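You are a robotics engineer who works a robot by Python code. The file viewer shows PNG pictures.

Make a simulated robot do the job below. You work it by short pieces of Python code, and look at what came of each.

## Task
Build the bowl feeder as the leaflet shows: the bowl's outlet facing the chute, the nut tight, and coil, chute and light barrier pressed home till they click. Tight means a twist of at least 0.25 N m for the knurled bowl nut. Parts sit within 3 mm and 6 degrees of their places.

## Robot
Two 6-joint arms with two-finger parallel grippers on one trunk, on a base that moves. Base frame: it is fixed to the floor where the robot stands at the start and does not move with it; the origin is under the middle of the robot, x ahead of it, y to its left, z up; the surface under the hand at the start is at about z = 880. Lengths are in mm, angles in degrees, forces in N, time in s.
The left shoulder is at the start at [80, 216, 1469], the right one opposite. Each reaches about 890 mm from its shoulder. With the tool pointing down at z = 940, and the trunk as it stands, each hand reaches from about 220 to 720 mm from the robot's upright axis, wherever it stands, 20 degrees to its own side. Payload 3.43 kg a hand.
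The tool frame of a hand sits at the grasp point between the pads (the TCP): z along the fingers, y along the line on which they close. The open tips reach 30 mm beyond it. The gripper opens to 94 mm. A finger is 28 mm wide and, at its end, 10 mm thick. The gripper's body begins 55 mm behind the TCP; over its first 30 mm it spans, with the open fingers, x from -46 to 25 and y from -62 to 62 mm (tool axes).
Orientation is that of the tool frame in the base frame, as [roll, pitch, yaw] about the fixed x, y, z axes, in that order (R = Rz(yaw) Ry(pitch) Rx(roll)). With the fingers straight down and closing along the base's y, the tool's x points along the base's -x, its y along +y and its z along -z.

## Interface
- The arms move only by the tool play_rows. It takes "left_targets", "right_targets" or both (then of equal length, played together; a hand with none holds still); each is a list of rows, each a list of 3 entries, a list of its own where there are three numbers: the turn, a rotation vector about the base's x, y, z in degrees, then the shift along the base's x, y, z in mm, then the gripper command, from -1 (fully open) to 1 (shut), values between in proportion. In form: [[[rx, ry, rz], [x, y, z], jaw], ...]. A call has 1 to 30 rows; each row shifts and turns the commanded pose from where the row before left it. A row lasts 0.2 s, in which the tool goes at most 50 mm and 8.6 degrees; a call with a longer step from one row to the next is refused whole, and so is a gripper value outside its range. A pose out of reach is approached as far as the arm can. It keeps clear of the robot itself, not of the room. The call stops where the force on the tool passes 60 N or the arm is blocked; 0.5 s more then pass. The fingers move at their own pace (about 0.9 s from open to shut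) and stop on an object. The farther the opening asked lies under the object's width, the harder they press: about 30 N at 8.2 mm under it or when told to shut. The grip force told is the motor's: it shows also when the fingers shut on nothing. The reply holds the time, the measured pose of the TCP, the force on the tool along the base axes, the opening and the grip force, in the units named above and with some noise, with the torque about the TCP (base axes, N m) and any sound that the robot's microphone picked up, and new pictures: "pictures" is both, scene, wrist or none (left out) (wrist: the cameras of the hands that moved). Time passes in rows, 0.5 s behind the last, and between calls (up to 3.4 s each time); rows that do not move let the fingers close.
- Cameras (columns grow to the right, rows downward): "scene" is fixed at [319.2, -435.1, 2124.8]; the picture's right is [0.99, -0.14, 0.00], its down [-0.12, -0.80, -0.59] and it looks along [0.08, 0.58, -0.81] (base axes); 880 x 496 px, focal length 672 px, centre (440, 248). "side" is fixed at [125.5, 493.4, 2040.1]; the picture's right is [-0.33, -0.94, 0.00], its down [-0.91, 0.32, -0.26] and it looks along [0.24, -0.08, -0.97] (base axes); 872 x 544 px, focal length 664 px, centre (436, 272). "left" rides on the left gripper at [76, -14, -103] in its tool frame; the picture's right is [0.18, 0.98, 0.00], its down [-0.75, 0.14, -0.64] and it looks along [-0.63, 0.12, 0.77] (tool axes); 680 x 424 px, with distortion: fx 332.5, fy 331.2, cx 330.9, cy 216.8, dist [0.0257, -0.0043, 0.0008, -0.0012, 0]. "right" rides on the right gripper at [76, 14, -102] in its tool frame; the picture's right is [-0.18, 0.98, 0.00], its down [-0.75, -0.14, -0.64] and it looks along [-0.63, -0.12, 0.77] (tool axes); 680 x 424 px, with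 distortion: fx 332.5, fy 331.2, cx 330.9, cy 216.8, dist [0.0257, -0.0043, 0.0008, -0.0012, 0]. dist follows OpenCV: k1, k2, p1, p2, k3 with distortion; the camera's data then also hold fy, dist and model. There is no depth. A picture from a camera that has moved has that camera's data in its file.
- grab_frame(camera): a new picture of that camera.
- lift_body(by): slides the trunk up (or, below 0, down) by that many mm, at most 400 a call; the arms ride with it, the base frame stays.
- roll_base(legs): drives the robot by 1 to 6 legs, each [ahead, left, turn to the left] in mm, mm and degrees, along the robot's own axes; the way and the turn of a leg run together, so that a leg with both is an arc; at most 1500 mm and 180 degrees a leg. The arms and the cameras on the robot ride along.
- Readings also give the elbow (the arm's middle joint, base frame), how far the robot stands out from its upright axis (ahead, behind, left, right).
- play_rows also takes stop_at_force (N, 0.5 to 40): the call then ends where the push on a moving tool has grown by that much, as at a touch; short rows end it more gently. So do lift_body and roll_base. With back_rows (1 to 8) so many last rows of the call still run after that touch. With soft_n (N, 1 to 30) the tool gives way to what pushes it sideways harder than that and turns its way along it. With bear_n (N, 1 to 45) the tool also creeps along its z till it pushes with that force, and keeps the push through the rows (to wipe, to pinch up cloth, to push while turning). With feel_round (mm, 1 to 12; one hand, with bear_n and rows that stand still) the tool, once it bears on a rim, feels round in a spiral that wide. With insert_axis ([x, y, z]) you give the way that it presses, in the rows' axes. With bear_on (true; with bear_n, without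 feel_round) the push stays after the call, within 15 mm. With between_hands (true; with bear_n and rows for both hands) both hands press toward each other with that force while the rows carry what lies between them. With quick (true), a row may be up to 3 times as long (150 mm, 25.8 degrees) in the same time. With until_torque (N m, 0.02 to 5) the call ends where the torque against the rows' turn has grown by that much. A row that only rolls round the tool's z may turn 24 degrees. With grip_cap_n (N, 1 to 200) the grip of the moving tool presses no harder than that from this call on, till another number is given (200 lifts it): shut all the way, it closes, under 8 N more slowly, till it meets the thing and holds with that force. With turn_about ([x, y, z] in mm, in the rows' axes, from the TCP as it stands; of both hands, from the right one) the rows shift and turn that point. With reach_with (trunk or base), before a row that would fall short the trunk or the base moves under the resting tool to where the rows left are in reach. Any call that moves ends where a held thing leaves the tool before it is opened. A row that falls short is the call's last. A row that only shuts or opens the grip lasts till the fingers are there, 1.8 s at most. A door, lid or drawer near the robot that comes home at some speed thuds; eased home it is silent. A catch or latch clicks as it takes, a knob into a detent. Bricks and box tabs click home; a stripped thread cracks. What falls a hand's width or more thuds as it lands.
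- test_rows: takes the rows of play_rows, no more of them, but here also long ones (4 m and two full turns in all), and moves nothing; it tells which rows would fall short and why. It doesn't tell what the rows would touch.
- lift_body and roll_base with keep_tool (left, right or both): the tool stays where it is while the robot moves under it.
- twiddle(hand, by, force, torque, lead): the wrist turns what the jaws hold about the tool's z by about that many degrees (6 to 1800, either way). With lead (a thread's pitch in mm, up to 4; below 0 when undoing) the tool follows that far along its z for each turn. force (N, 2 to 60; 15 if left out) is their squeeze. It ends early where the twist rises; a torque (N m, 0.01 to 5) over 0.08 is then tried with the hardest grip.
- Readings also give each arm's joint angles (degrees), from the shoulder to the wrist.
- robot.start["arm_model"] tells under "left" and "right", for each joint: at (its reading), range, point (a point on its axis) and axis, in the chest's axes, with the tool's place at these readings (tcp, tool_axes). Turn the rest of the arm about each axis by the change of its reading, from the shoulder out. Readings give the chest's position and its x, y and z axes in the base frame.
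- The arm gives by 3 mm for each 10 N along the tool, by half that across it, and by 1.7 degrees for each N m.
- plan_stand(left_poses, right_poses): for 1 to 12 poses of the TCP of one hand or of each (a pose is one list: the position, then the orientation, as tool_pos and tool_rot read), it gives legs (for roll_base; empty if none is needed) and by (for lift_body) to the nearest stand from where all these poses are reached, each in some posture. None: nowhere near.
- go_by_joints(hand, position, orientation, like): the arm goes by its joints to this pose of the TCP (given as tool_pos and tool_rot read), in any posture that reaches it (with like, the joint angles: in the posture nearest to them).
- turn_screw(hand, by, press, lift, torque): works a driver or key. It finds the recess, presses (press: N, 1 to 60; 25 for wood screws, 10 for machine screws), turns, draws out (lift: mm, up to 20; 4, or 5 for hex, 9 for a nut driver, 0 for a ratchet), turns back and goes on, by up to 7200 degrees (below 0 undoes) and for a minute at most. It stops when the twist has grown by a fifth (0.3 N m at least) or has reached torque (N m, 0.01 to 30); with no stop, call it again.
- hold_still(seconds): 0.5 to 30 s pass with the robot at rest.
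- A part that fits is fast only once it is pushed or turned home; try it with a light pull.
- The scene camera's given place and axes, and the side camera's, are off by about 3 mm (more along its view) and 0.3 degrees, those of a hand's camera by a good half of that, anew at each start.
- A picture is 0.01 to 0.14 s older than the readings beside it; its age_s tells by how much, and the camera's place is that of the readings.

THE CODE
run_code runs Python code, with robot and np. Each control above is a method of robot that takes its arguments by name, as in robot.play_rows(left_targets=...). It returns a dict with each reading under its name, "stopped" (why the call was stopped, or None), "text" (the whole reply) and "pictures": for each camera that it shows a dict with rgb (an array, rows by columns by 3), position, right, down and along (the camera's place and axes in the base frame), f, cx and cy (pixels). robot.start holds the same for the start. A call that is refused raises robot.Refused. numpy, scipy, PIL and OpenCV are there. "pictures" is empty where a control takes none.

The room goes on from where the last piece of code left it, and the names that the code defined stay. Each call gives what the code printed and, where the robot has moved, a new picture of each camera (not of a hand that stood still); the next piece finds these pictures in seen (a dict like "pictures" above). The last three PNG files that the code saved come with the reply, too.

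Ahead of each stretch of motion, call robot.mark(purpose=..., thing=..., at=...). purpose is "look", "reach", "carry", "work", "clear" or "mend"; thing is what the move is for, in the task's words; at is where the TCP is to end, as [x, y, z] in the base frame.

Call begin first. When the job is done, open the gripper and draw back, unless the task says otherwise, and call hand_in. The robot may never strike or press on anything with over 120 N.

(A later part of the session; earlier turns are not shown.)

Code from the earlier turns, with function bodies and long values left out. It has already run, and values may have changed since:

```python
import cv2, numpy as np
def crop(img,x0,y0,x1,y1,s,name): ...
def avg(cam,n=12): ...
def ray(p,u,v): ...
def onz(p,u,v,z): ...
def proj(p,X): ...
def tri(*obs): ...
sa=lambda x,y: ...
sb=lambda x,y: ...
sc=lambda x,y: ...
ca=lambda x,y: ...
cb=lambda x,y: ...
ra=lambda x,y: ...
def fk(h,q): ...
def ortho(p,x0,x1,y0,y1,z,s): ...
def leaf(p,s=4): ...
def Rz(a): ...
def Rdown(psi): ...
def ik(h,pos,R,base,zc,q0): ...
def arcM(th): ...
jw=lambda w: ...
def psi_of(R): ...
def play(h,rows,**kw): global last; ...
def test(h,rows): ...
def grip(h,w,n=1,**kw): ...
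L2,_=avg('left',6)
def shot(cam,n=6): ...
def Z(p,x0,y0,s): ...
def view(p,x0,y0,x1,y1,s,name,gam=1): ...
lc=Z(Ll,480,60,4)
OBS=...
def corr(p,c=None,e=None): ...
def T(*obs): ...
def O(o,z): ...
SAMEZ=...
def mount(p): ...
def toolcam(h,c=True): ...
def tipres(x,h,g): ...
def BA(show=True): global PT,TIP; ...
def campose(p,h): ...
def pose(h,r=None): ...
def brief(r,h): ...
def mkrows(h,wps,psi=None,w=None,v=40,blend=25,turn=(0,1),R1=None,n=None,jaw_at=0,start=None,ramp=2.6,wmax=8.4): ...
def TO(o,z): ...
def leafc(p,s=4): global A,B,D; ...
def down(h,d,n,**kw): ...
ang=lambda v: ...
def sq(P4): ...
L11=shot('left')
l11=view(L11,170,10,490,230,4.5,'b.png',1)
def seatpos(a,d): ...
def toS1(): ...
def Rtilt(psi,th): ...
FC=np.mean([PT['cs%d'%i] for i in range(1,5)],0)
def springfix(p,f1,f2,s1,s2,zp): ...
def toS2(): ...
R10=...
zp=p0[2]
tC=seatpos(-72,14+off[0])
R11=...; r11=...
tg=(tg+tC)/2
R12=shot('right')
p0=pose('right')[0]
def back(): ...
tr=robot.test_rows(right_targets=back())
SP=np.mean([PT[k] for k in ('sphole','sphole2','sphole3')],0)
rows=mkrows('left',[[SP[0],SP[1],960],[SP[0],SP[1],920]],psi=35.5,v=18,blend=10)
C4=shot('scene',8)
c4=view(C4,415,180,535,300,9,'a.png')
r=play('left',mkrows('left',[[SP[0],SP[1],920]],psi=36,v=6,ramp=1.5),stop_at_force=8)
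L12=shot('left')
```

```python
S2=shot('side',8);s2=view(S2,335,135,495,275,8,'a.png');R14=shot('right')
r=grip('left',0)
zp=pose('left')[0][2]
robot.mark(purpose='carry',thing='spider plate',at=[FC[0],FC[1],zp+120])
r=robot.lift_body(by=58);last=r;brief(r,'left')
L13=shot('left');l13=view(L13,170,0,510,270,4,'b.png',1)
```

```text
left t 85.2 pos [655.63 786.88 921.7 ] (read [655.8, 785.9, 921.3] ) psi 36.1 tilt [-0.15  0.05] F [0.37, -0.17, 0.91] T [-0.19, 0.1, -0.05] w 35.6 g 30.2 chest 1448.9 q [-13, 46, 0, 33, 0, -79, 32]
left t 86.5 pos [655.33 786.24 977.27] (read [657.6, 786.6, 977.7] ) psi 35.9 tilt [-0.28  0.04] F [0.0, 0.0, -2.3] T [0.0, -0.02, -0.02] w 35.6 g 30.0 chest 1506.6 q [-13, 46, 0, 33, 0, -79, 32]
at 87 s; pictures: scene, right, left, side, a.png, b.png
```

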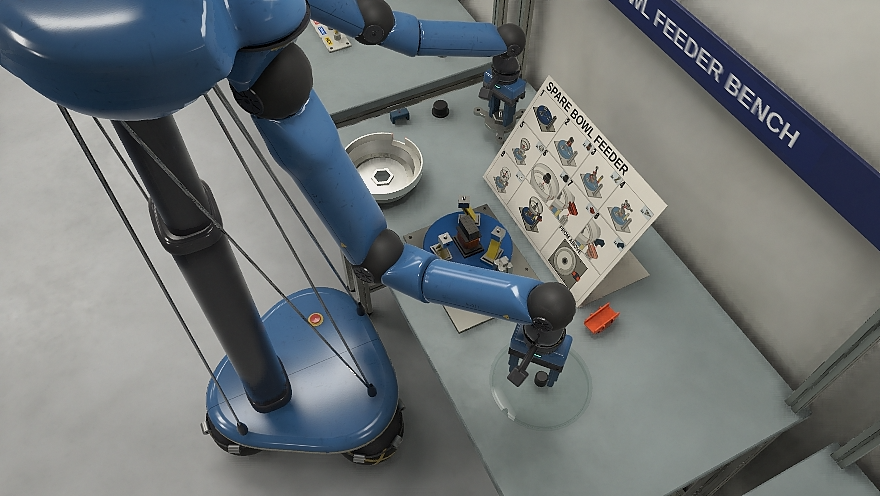

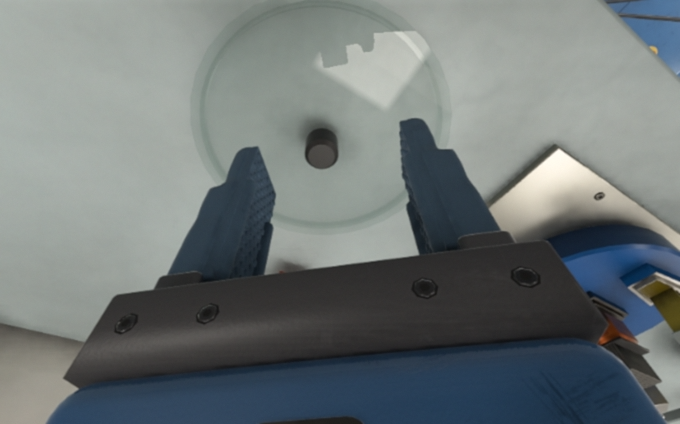

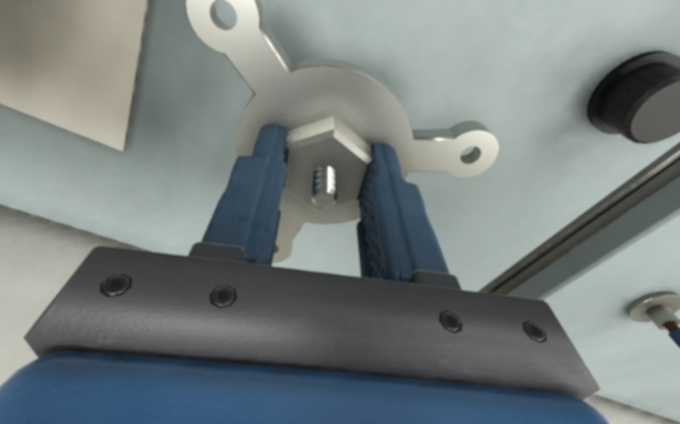

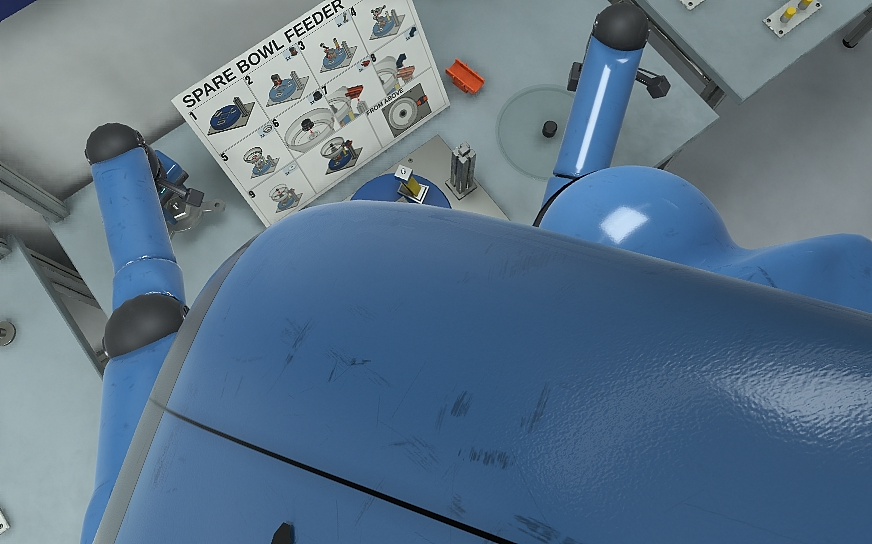

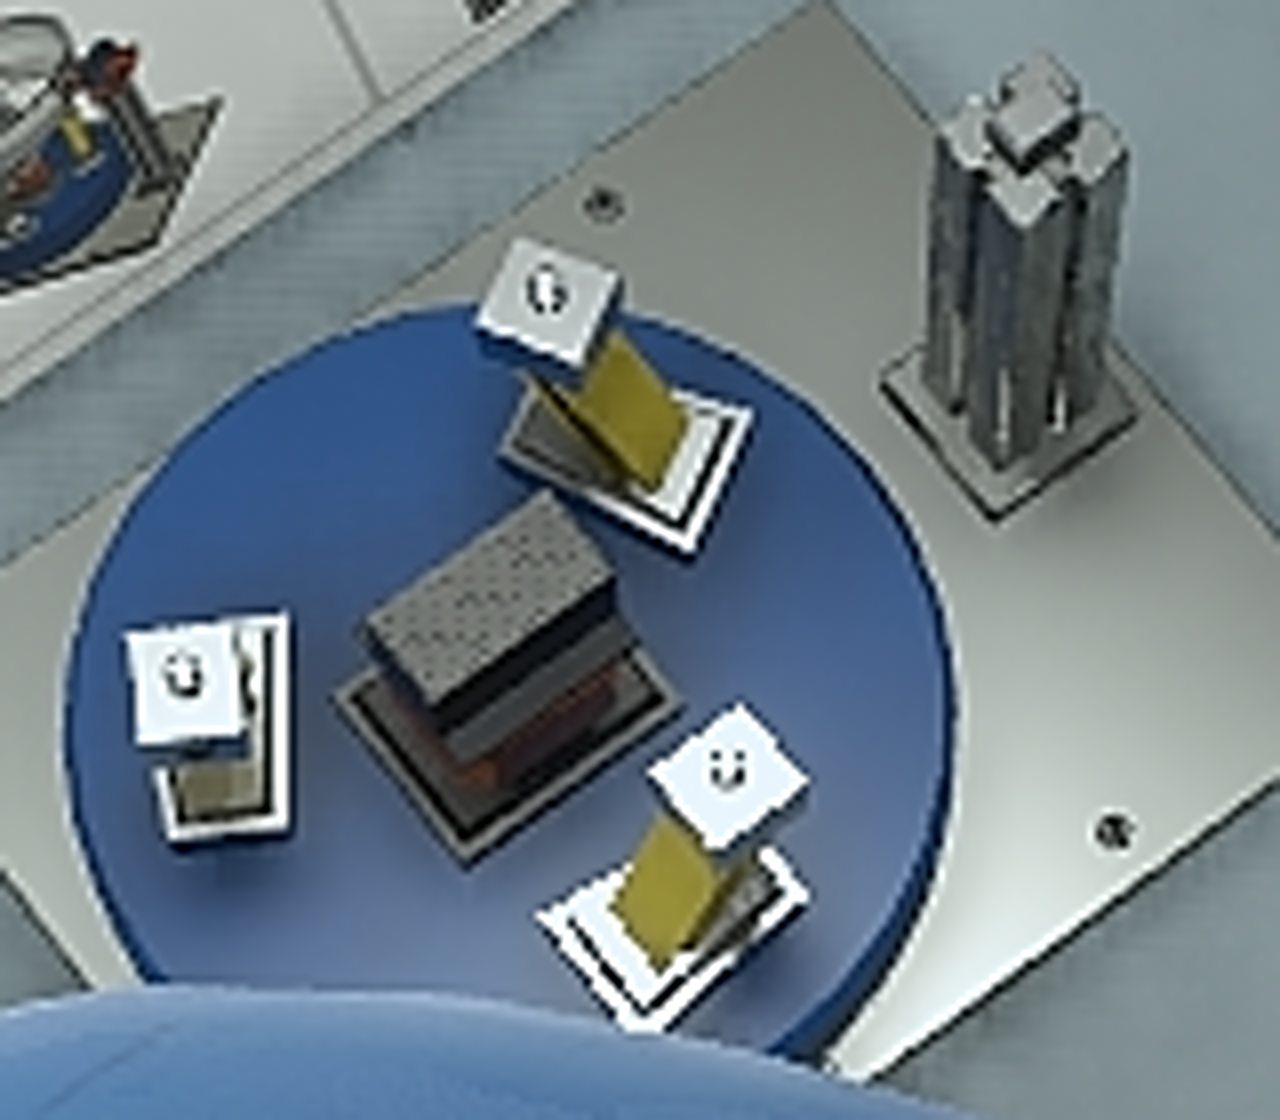

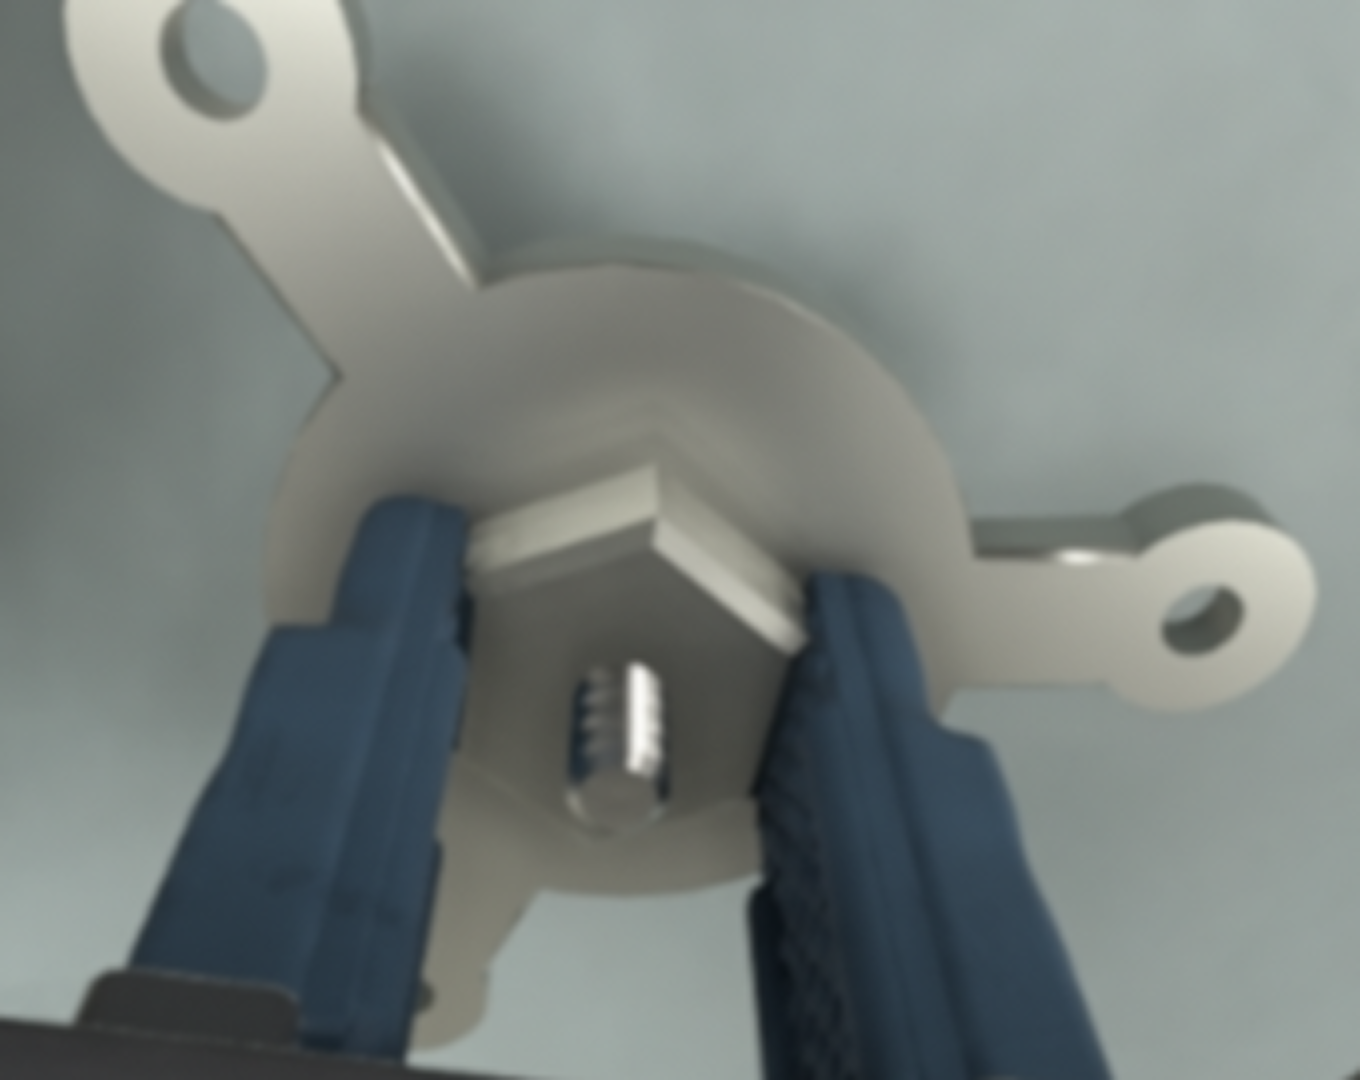

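```python
heads={'A':[(515,236),(622,270),(583,366),(473,324)],'B':[(125,632),(235,620),(246,735),(136,748)],'C':[(741,703),(810,778),(718,850),(648,772)]}
PIN={k:np.mean([O(s2(*x),998) for x in v],0) for k,v in heads.items()}
for k,v in PIN.items(): print(k,v,ang(v-FC),np.linalg.norm((v-FC)[:2]))
print(np.mean(list(PIN.values()),0))
print([ (O(c4(*x),998)) for x in [(752,466),(442,174),(274,523)]])
for zt in (31.5,32.5,33.3):
    a,b=TO(l13(214,59),zt),TO(l13(1203,621),zt);m=(a+b)/2;d=(b-a);n_=np.array([-d[1],d[0],0]);n_/=np.linalg.norm(n_)
    c_=m+n_*33;print(zt,np.linalg.norm(d),'centre',c_,'hole angles rel psi',ang((Rdown(0)@(a-c_))),ang(Rdown(0)@(b-c_)))
p0=pose('left')[0]
rows=mkrows('left',[[525,735,1045],[512,590,1067],[FC[0],FC[1],1068],[FC[0],FC[1],1061]],psi=-11.8,v=26,blend=45,ramp=4,turn=(.1,.85))
tr=robot.test_rows(left_targets=rows);print(len(rows),tr['text'])
if 'every row' in tr['text']:
    r=play('left',rows)
    L14=shot('left');l14=view(L14,170,0,530,230,4.4,'a.png',1)
```

```text
A [570.97 399.74 998.  ] -29.546041769065916 65.42616017965103
B [514.3  497.83 998.  ] 89.78583820073035 65.83161355628977
C [458.31 398.04 998.  ] -148.64459561336875 65.27296913798509
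[514.53 431.87 998.  ]
[array([571.22, 399.97, 998.  ]), array([513.84, 498.11, 998.  ]), array([457.9, 399. , 998. ])]
31.5 112.78321199315688 centre [ 0.43 -0.16 31.5 ] hole angles rel psi -138.11494411874477 102.55684071578362
32.5 113.63737863490913 centre [ 0.1   0.01 32.5 ] hole angles rel psi -137.9268492675297 102.36874586456852
33.3 114.32071194831093 centre [-0.17  0.14 33.3 ] hole angles rel psi -137.7778887576765 102.21978535471534
22 every row is in reach
left t 91.3 pos [ 512.77  432.94 1061.71] (read [515.1, 433.0, 1062.4] ) psi -11.6 tilt [ 0.08 -0.13] F [0.2, 1.0, -2.7] T [0.0, 0.02, -0.03] w 35.6 g 30.0 chest 1505.4 q [-52, 33, 0, 72, 0, -105, 23]
at 91 s; pictures: scene, left, side, a.png
```

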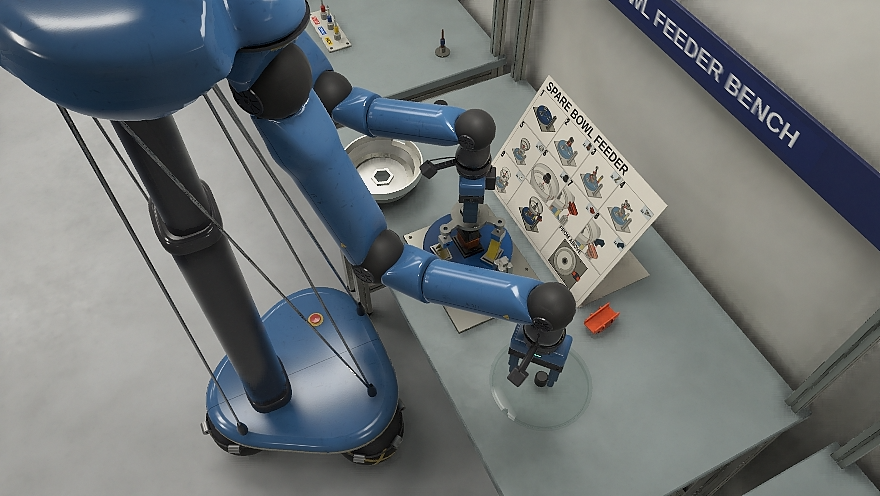

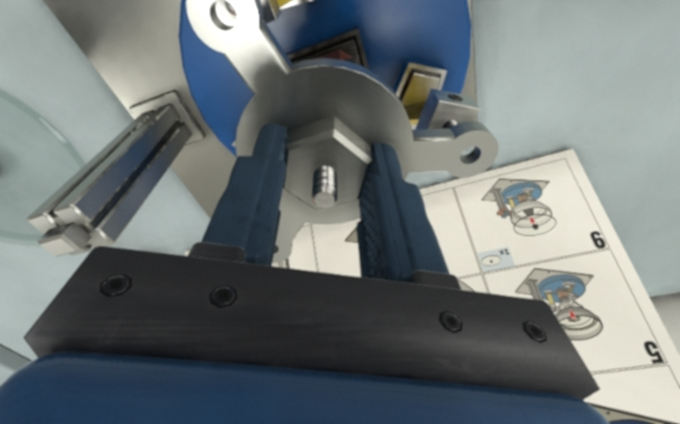

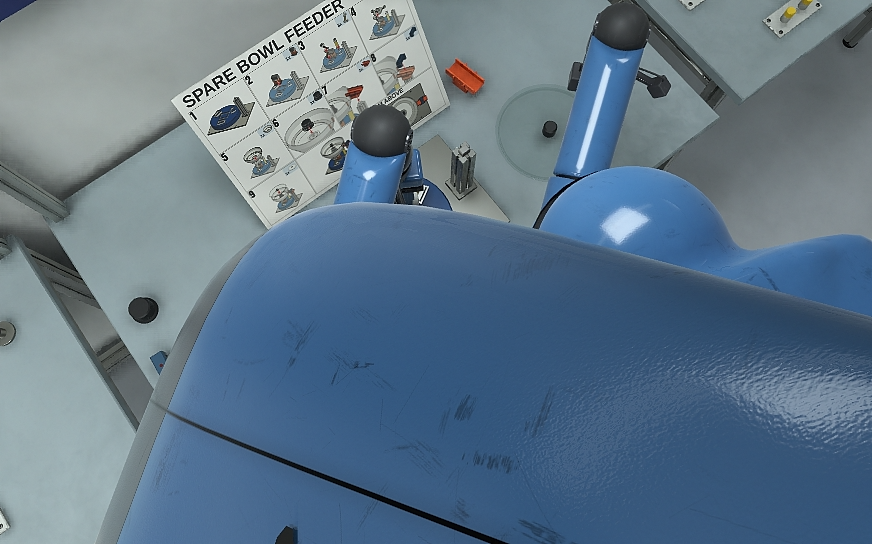

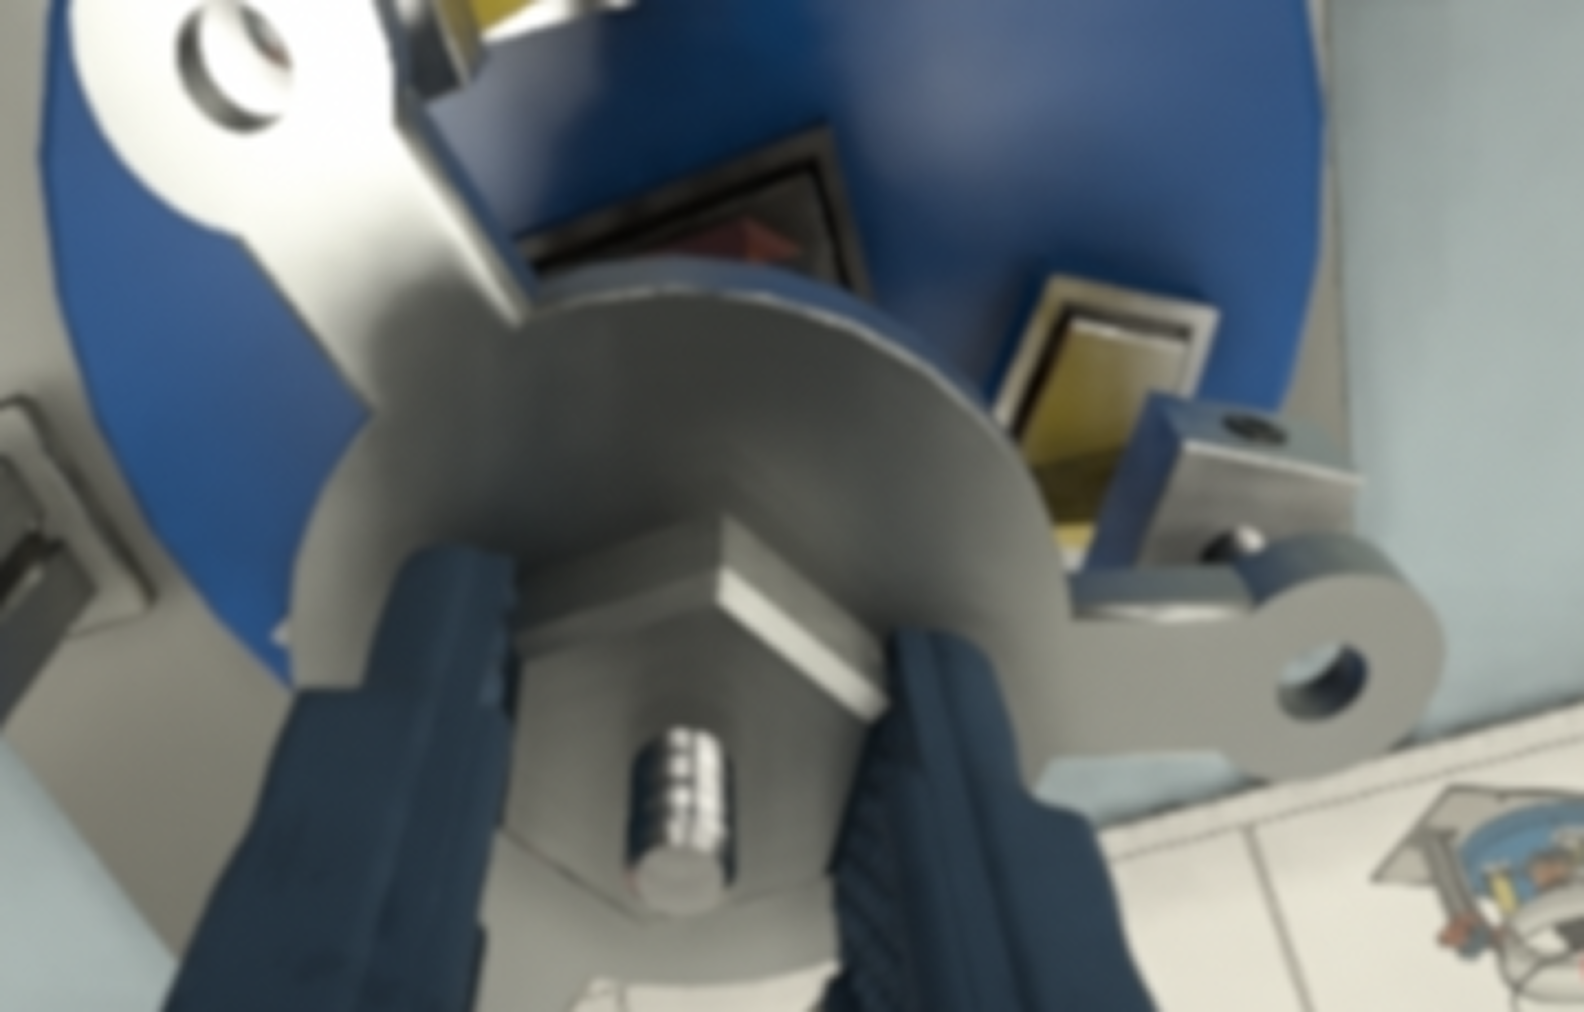

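```python
a,b=O(l14(1185,441),998),O(l14(1364,481),998);print('pin B',(a+b)/2+Rz(-12)@[12,0,0],'B3,B4',O(l14(1053,274),930.6),PT['B3'],O(l14(1221,306),930.6),PT['B4'])
tg=np.array([514.3,432.0])
r=play('left',mkrows('left',[[*tg,1058],[*tg,1039]],psi=-11.8,v=3.5,blend=2,ramp=1.6),stop_at_force=7)
L15=shot('left');l15=view(L15,170,0,530,230,3.5,'a.png',1)
l14p=view(L14,15,170,145,270,8,'b.png')
```

```text
pin B [512.55 497.75 998.  ] B3,B4 [498.77 486.91 930.6 ] [499.72 486.86 930.37] [503.67 512.69 930.6 ] [505.17 512.16 930.43]
left t 93.1 pos [ 514.66  431.41 1041.88] (read [517.1, 430.8, 1041.9] ) psi -11.9 tilt [-0.08  0.11] F [-0.9, 0.3, 0.2] T [0.2, 0.12, 0.11] w 35.6 g 29.7 chest 1505.4 q [-52, 33, 0, 68, 0, -101, 23]
at 93 s; pictures: scene, left, side, a.png, b.png
```

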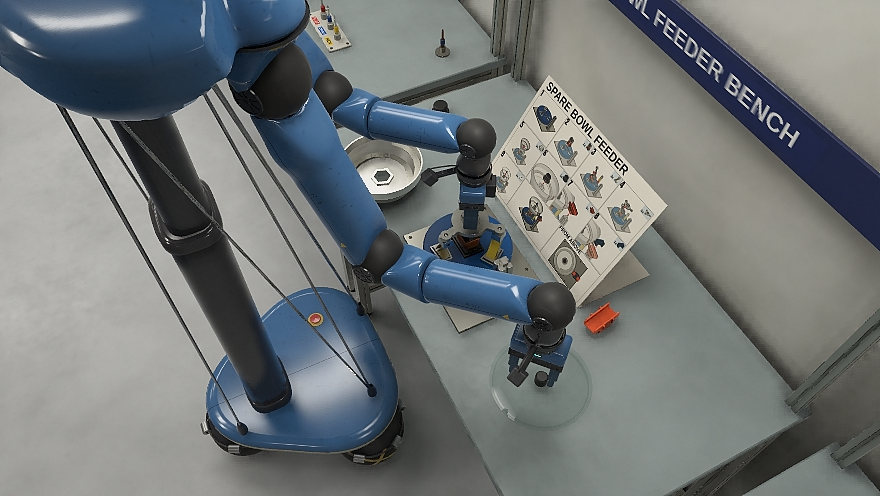

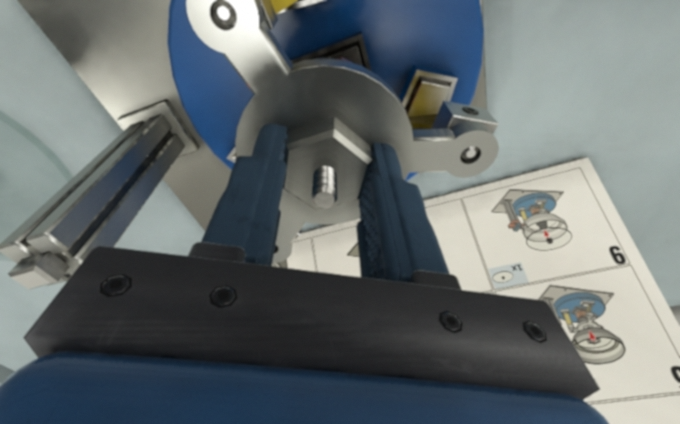

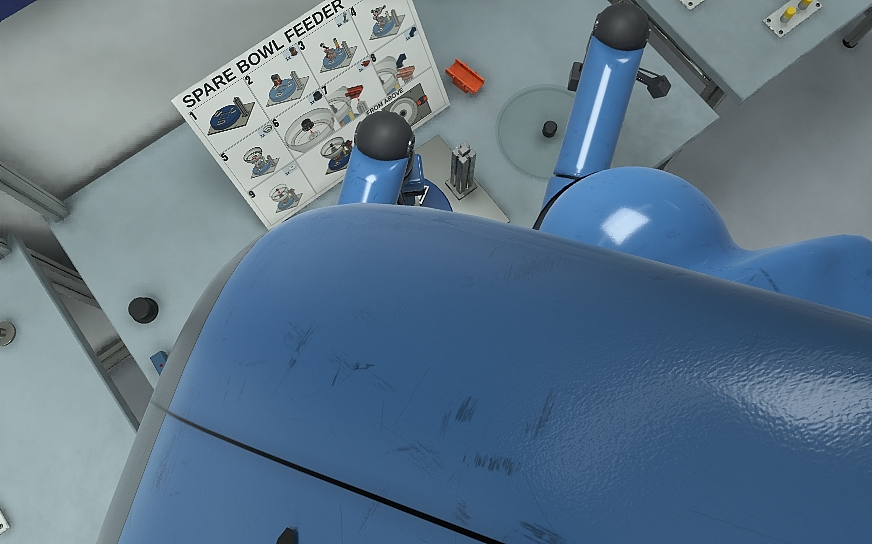

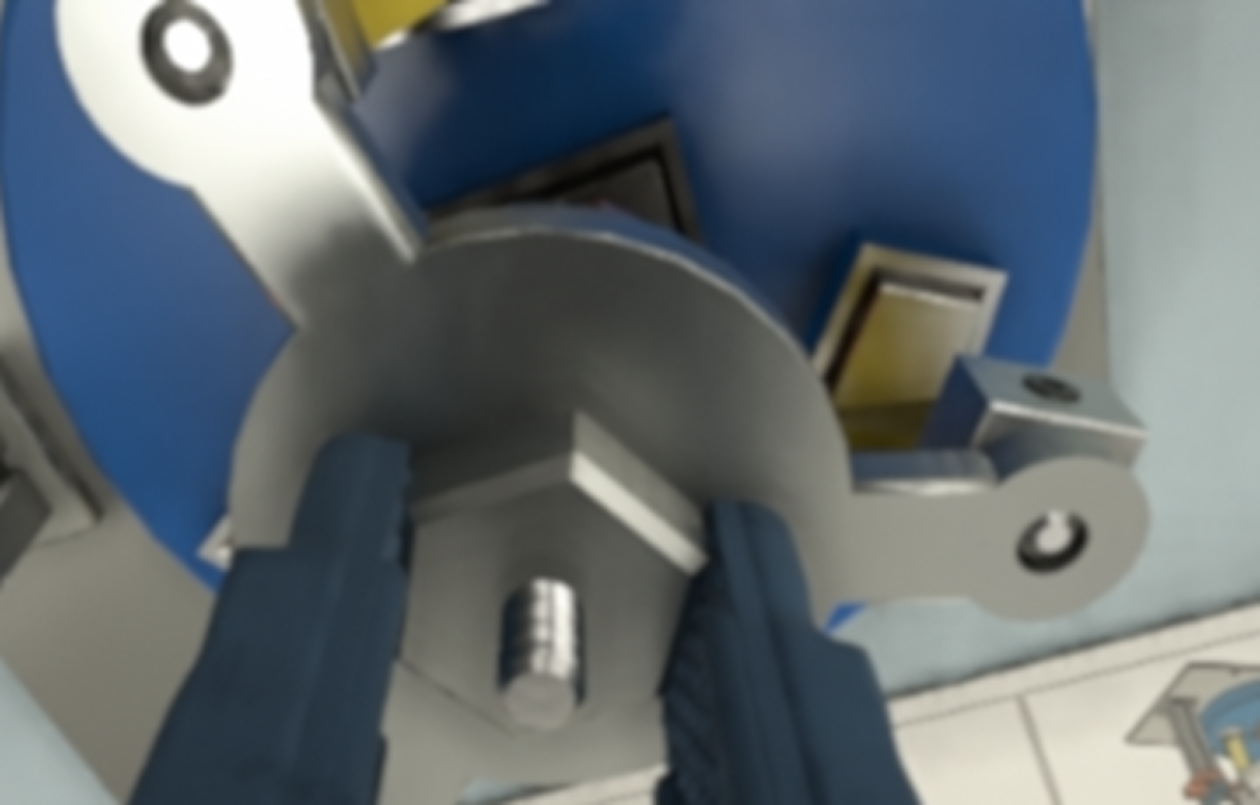

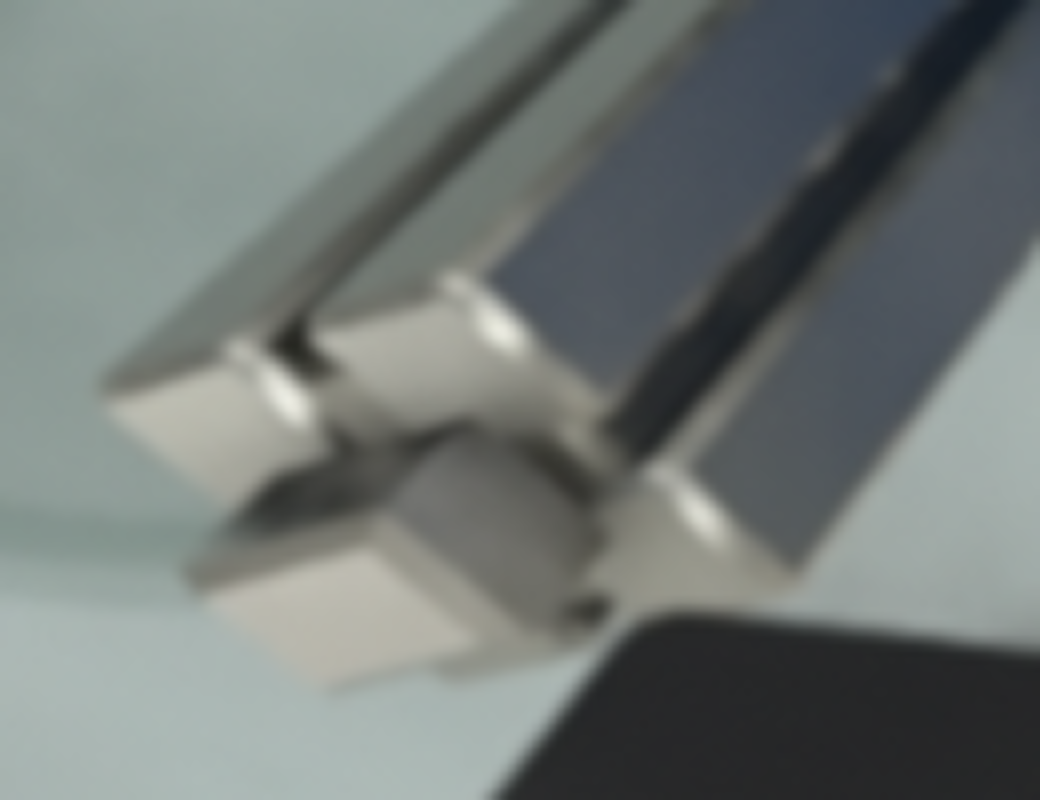

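```python
H=np.array([PT['bh%d'%i] for i in range(1,7)]);BC=H.mean(0);print(BC,[round(ang(h-BC)%60,1) for h in H],[round(np.linalg.norm(h-BC),1) for h in H])
print('outlet',ang((PT['out1']+PT['out2'])/2-BC),np.linalg.norm((PT['out1']-BC)[:2]),PT['out1'])
for top,bot in [((556,425),(540,405)),((722,390),(712,365)),((440,545),(428,522))]:
    t_=O(lc(*top),BC[2]);zs=np.arange(878,896,.25);d=[np.linalg.norm((O(lc(*bot),z)-t_)[:2]) for z in zs]
    print(t_,np.linalg.norm(t_-BC),ang(t_-BC)%60,'floor z',zs[np.argmin(d)],min(d))
for uv in [(880,648),(1172,920),(860,1256),(575,1020),(700,712),(1080,1150)]:
    v=O(sb(*uv),PT['out1'][2])-BC;print(round(ang(v)),round(np.linalg.norm(v[:2]),1),end='; ')
print()
print('tenon',T(l14p(335,612),s2(1033,100),c4(797,720)))
print('nut',T((L11,657,97),(L13,665,105),sb(143,688),cb(774,138)))
view(L2,0,0,160,220,5,'a.png',1.3)
```

```text
[344.83 685.91 893.98] [np.float64(60.0), np.float64(57.8), np.float64(58.8), np.float64(59.6), np.float64(57.9), np.float64(58.0)] [np.float64(20.5), np.float64(20.9), np.float64(21.3), np.float64(20.7), np.float64(21.0), np.float64(21.3)]
outlet 57.88842304921762 100.76689497860994 [413.43 759.72 940.97]
[329.63 661.   893.98] 29.177546395481283 58.62059647538432 floor z 888.25 0.904222397651984
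[318.33 683.72 893.98] 26.588822187148367 4.731867753900559 floor z 888.75 2.214923854649858
[356.92 658.99 893.98] 29.509471181119004 54.18559820446444 floor z 888.0 1.3410959413666412
-17 100.4; -104 99.3; 162 100.6; 85 99.4; 19 100.2; -152 98.0; 
tenon (array([ 558.15,  296.69, 1041.6 ]), [2.82, 2.91, 0.92])
nut (array([520.13, 905.13, 906.29]), [0.76, 2.75, 2.27, 0.9])
at 93 s; pictures: a.png
```

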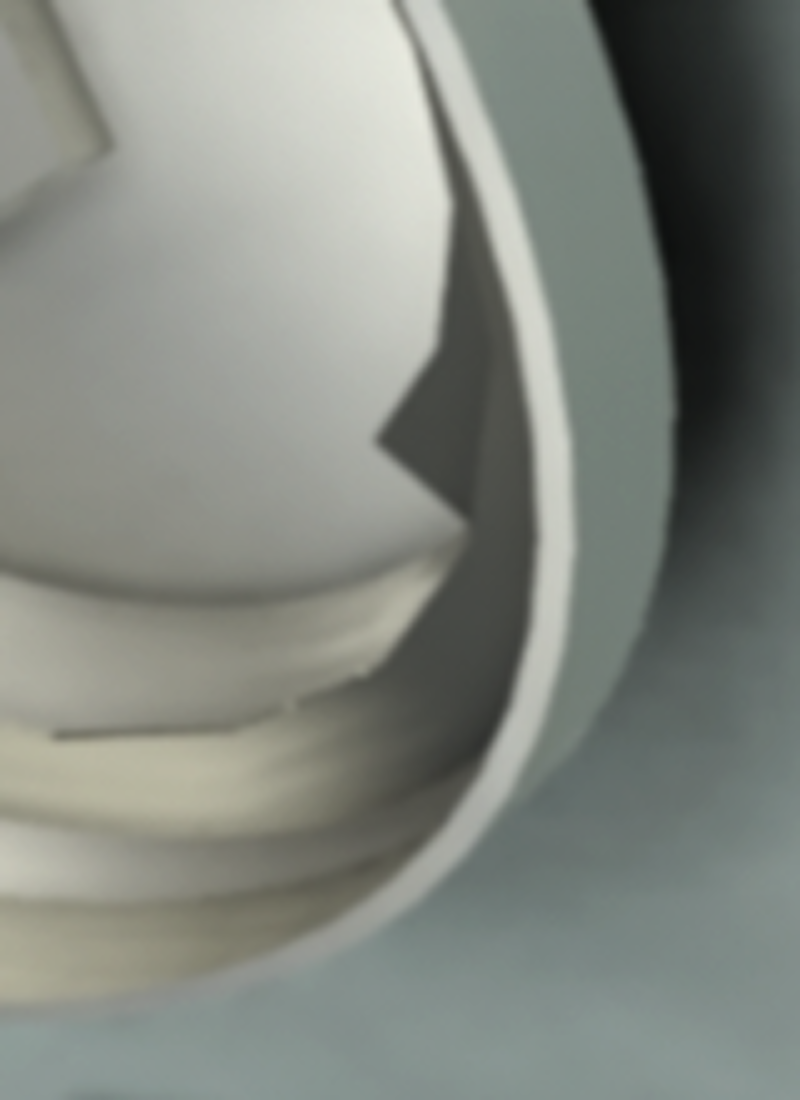

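```python
p0=pose('left')[0]
def toB(): return mkrows('left',[[p0[0],p0[1],1084],[470,500,1066],[BC[0],BC[1],1005],[BC[0],BC[1],938]],psi=58.3,w=66,v=40,blend=22,turn=(.15,.85))
tr=robot.test_rows(left_targets=toB());print(tr['text'])
if 'every row' in tr['text']:
    robot.mark(purpose='clear',thing='spider plate',at=[p0[0],p0[1],1084])
    r=grip('left',66)
    L16=shot('left')
    robot.mark(purpose='reach',thing='bowl',at=[BC[0],BC[1],918])
    r=play('left',toB())
    L17=shot('left');l17=view(L17,170,0,510,250,4,'a.png',1.5)
    C5=shot('scene',8);c5=view(C5,415,180,535,300,7,'b.png')
    view(L16,170,0,530,270,3,'c.png')
```

```text
every row is in reach
left t 94.3 pos [ 515.51  431.65 1040.32] (read [516.1, 431.8, 1040.5] ) psi -11.9 tilt [-0.05  0.1 ] F [-0.66, 0.34, 0.34] T [0.02, 0.0, 0.0] w 65.5 g 0.0 chest 1506.1 q [-52, 33, 0, 68, 0, -101, 23]
left t 97.6 pos [346.21 685.8  938.35] (read [346.2, 687.6, 938.6] ) psi 58.4 tilt [0.37 0.29] F [-0.8, 0.0, -0.1] T [-0.02, 0.02, -0.01] w 65.5 g 0.1 chest 1506.1 q [-30, -11, 0, 108, 0, -96, 70]
at 98 s; pictures: scene, left, side, a.png, b.png, c.png
```

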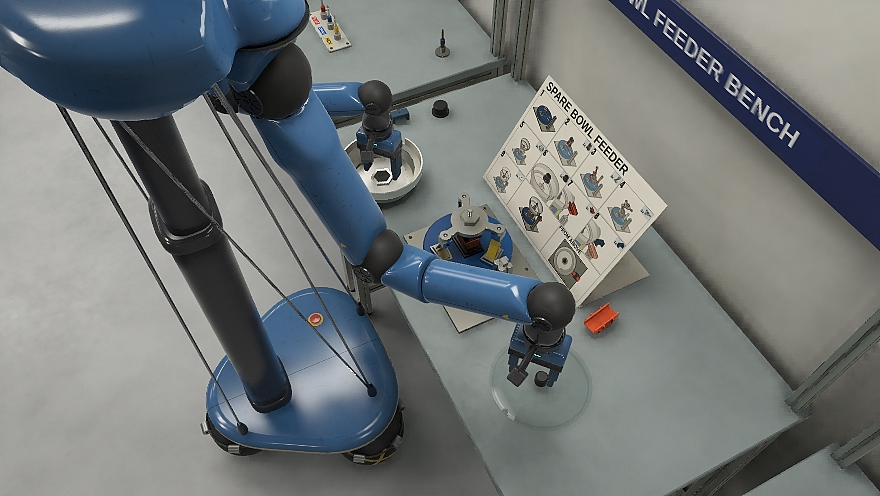

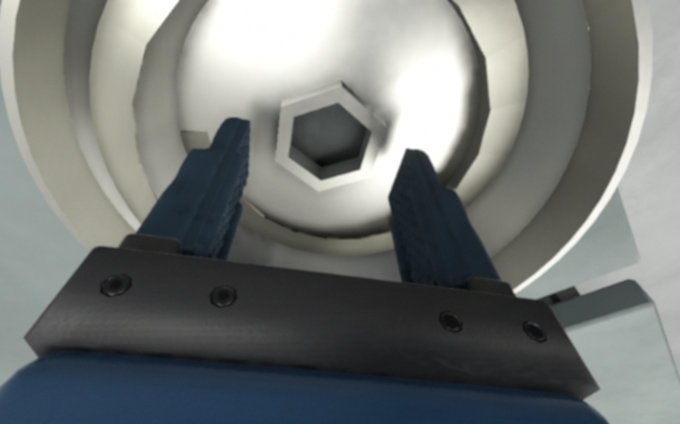

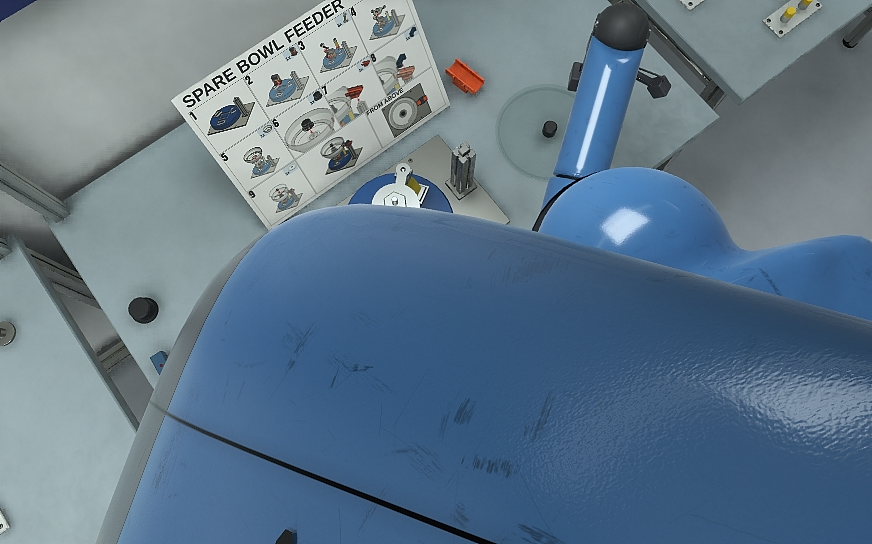

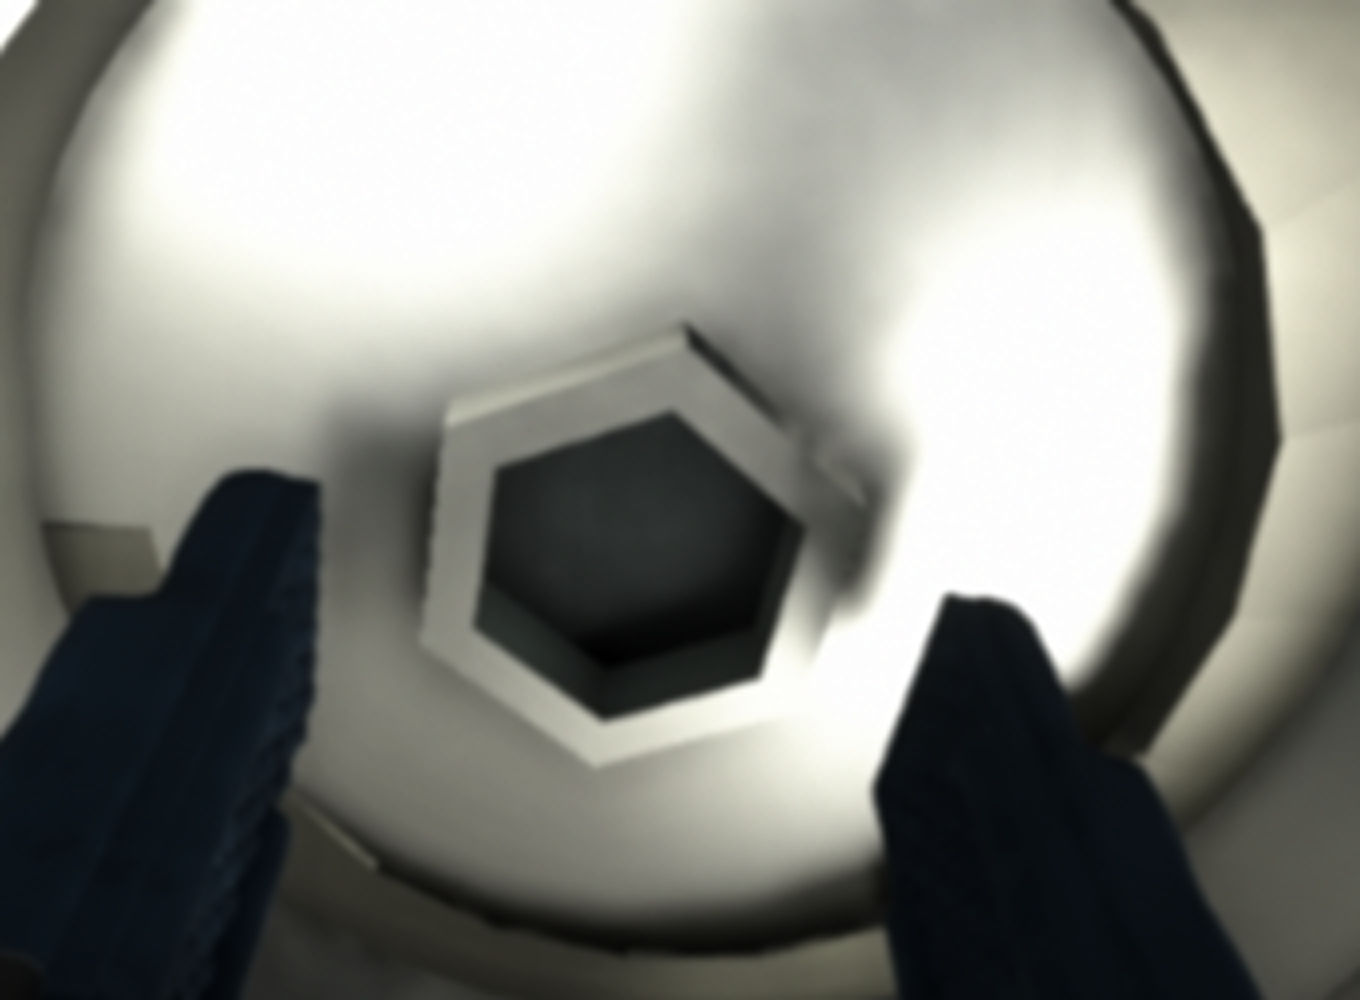

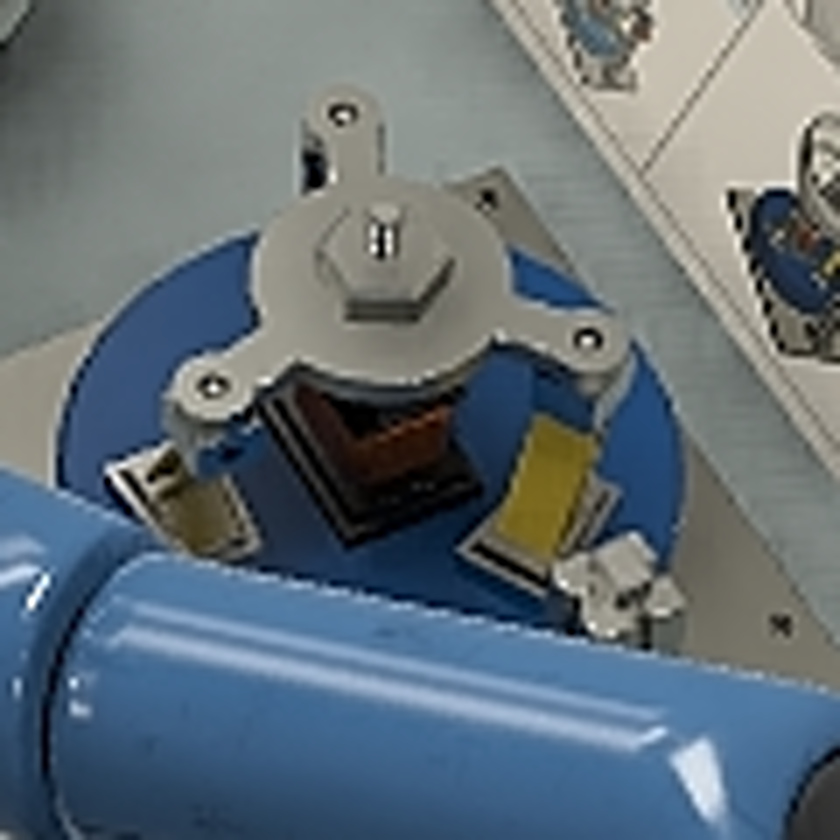

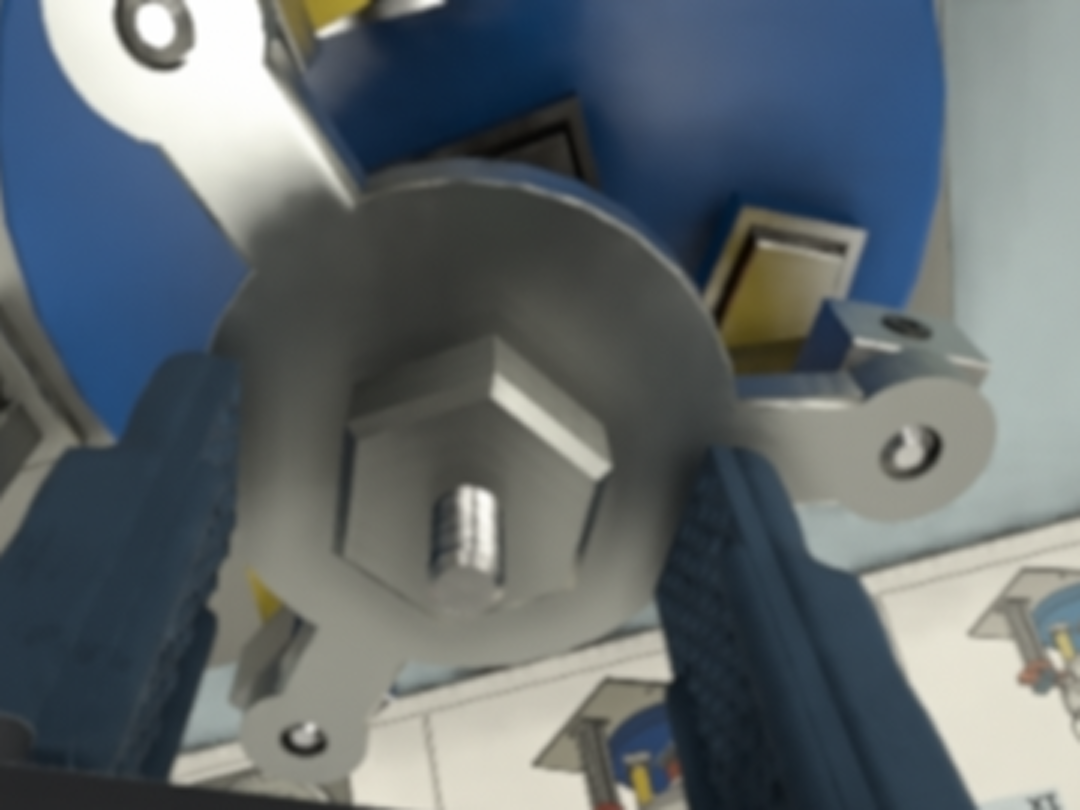

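```python
for k,x in zip(['bh2','bh3','bh4','bh5','bh6','bh1'],[(674,408),(806,523),(762,678),(605,722),(473,627),(496,467)]): OBS[k].append(l17(*x))
l16=Z(L16,170,0,3)
OBS['pC']=[l16(155,27),c5(212,386)];OBS['pB']=[l16(911,452),c5(343,114)];OBS['pA']=[l16(304,738),c5(588,340)];SAMEZ.append(['pA','pB','pC'])
OBS['B3']+=[l14(1053,274),l16(744,206)];OBS['B4']+=[l14(1221,306),l16(868,230)]
BA(['pA','pB','pC'])
FC=np.mean([PT['cs%d'%i] for i in range(1,5)],0);HC=np.mean([PT[k] for k in('pA','pB','pC')],0);print(FC,HC,[ang(PT[k]-HC) for k in('pA','pB','pC')])
H=np.array([PT['bh%d'%i] for i in range(1,7)]);BC=H.mean(0);ab=np.mean([(ang(h-BC)-30)%60+30 for h in H]);print(BC,ab,np.mean([np.linalg.norm(h-BC) for h in H])*3**.5)
assert np.linalg.norm(BC[:2]-[344.8,685.9])<2.5
r=play('left',mkrows('left',[[BC[0],BC[1],930],[BC[0],BC[1],914]],psi=ab,w=58,v=3.5,blend=3,ramp=1.5),stop_at_force=3)
r=grip('left',0)
L18=shot('left');l18=view(L18,170,0,510,250,4,'a.png',1.2)
```

```text
scene [ 1.96 -0.08  1.55  0.06  0.14 -0.28] side [-1.48 -0.86  1.59  0.04 -0.07  0.06] left [ 1.38 -1.15  2.05 -0.01  0.36  0.  ] right [-0.53  0.34 -0.73 -0.   -0.05  0.1 ] tip [28.8  47.6  13.59]
pA [ 570.32  399.99 1008.65]; pB [ 512.46  497.93 1008.65]; pC [ 456.91  398.46 1008.68]; 
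[513.92 432.02 926.3 ] [ 513.23  432.12 1008.66] [np.float64(-29.374948134192554), np.float64(90.67328155991062), np.float64(-149.12878816727027)]
[344.59 685.64 894.63] 58.18084809245081 36.48583768762681
left t 100.0 pos [344.58 685.02 915.58] (read [344.9, 684.4, 917.1] ) psi 57.8 tilt [0.11 0.02] F [0.3, 0.6, 0.5] T [0.03, 0.05, -0.04] w 57.6 g 0.0 chest 1506.1 q [-30, -12, 0, 104, 0, -93, 70]
   STOP: stopped in row 9 (left hand): the force on the tool changed by as much as was asked; the commanded pose now lies on the row's line, as far along as the tool got {'stopped in row 9 (left hand)': "the force on the tool changed by as much as was asked; the commanded pose now lies on the row's line, as far along as the tool got"}
left t 101.0 pos [344.23 685.24 915.72] (read [344.5, 684.6, 917.3] ) psi 57.8 tilt [0.03 0.09] F [-0.73, 0.5, 0.98] T [-0.01, -0.01, -0.02] w 48.6 g 30.2 chest 1506.1 q [-30, -12, 0, 104, 0, -93, 70]
at 101 s; pictures: scene, left, side, a.png
```

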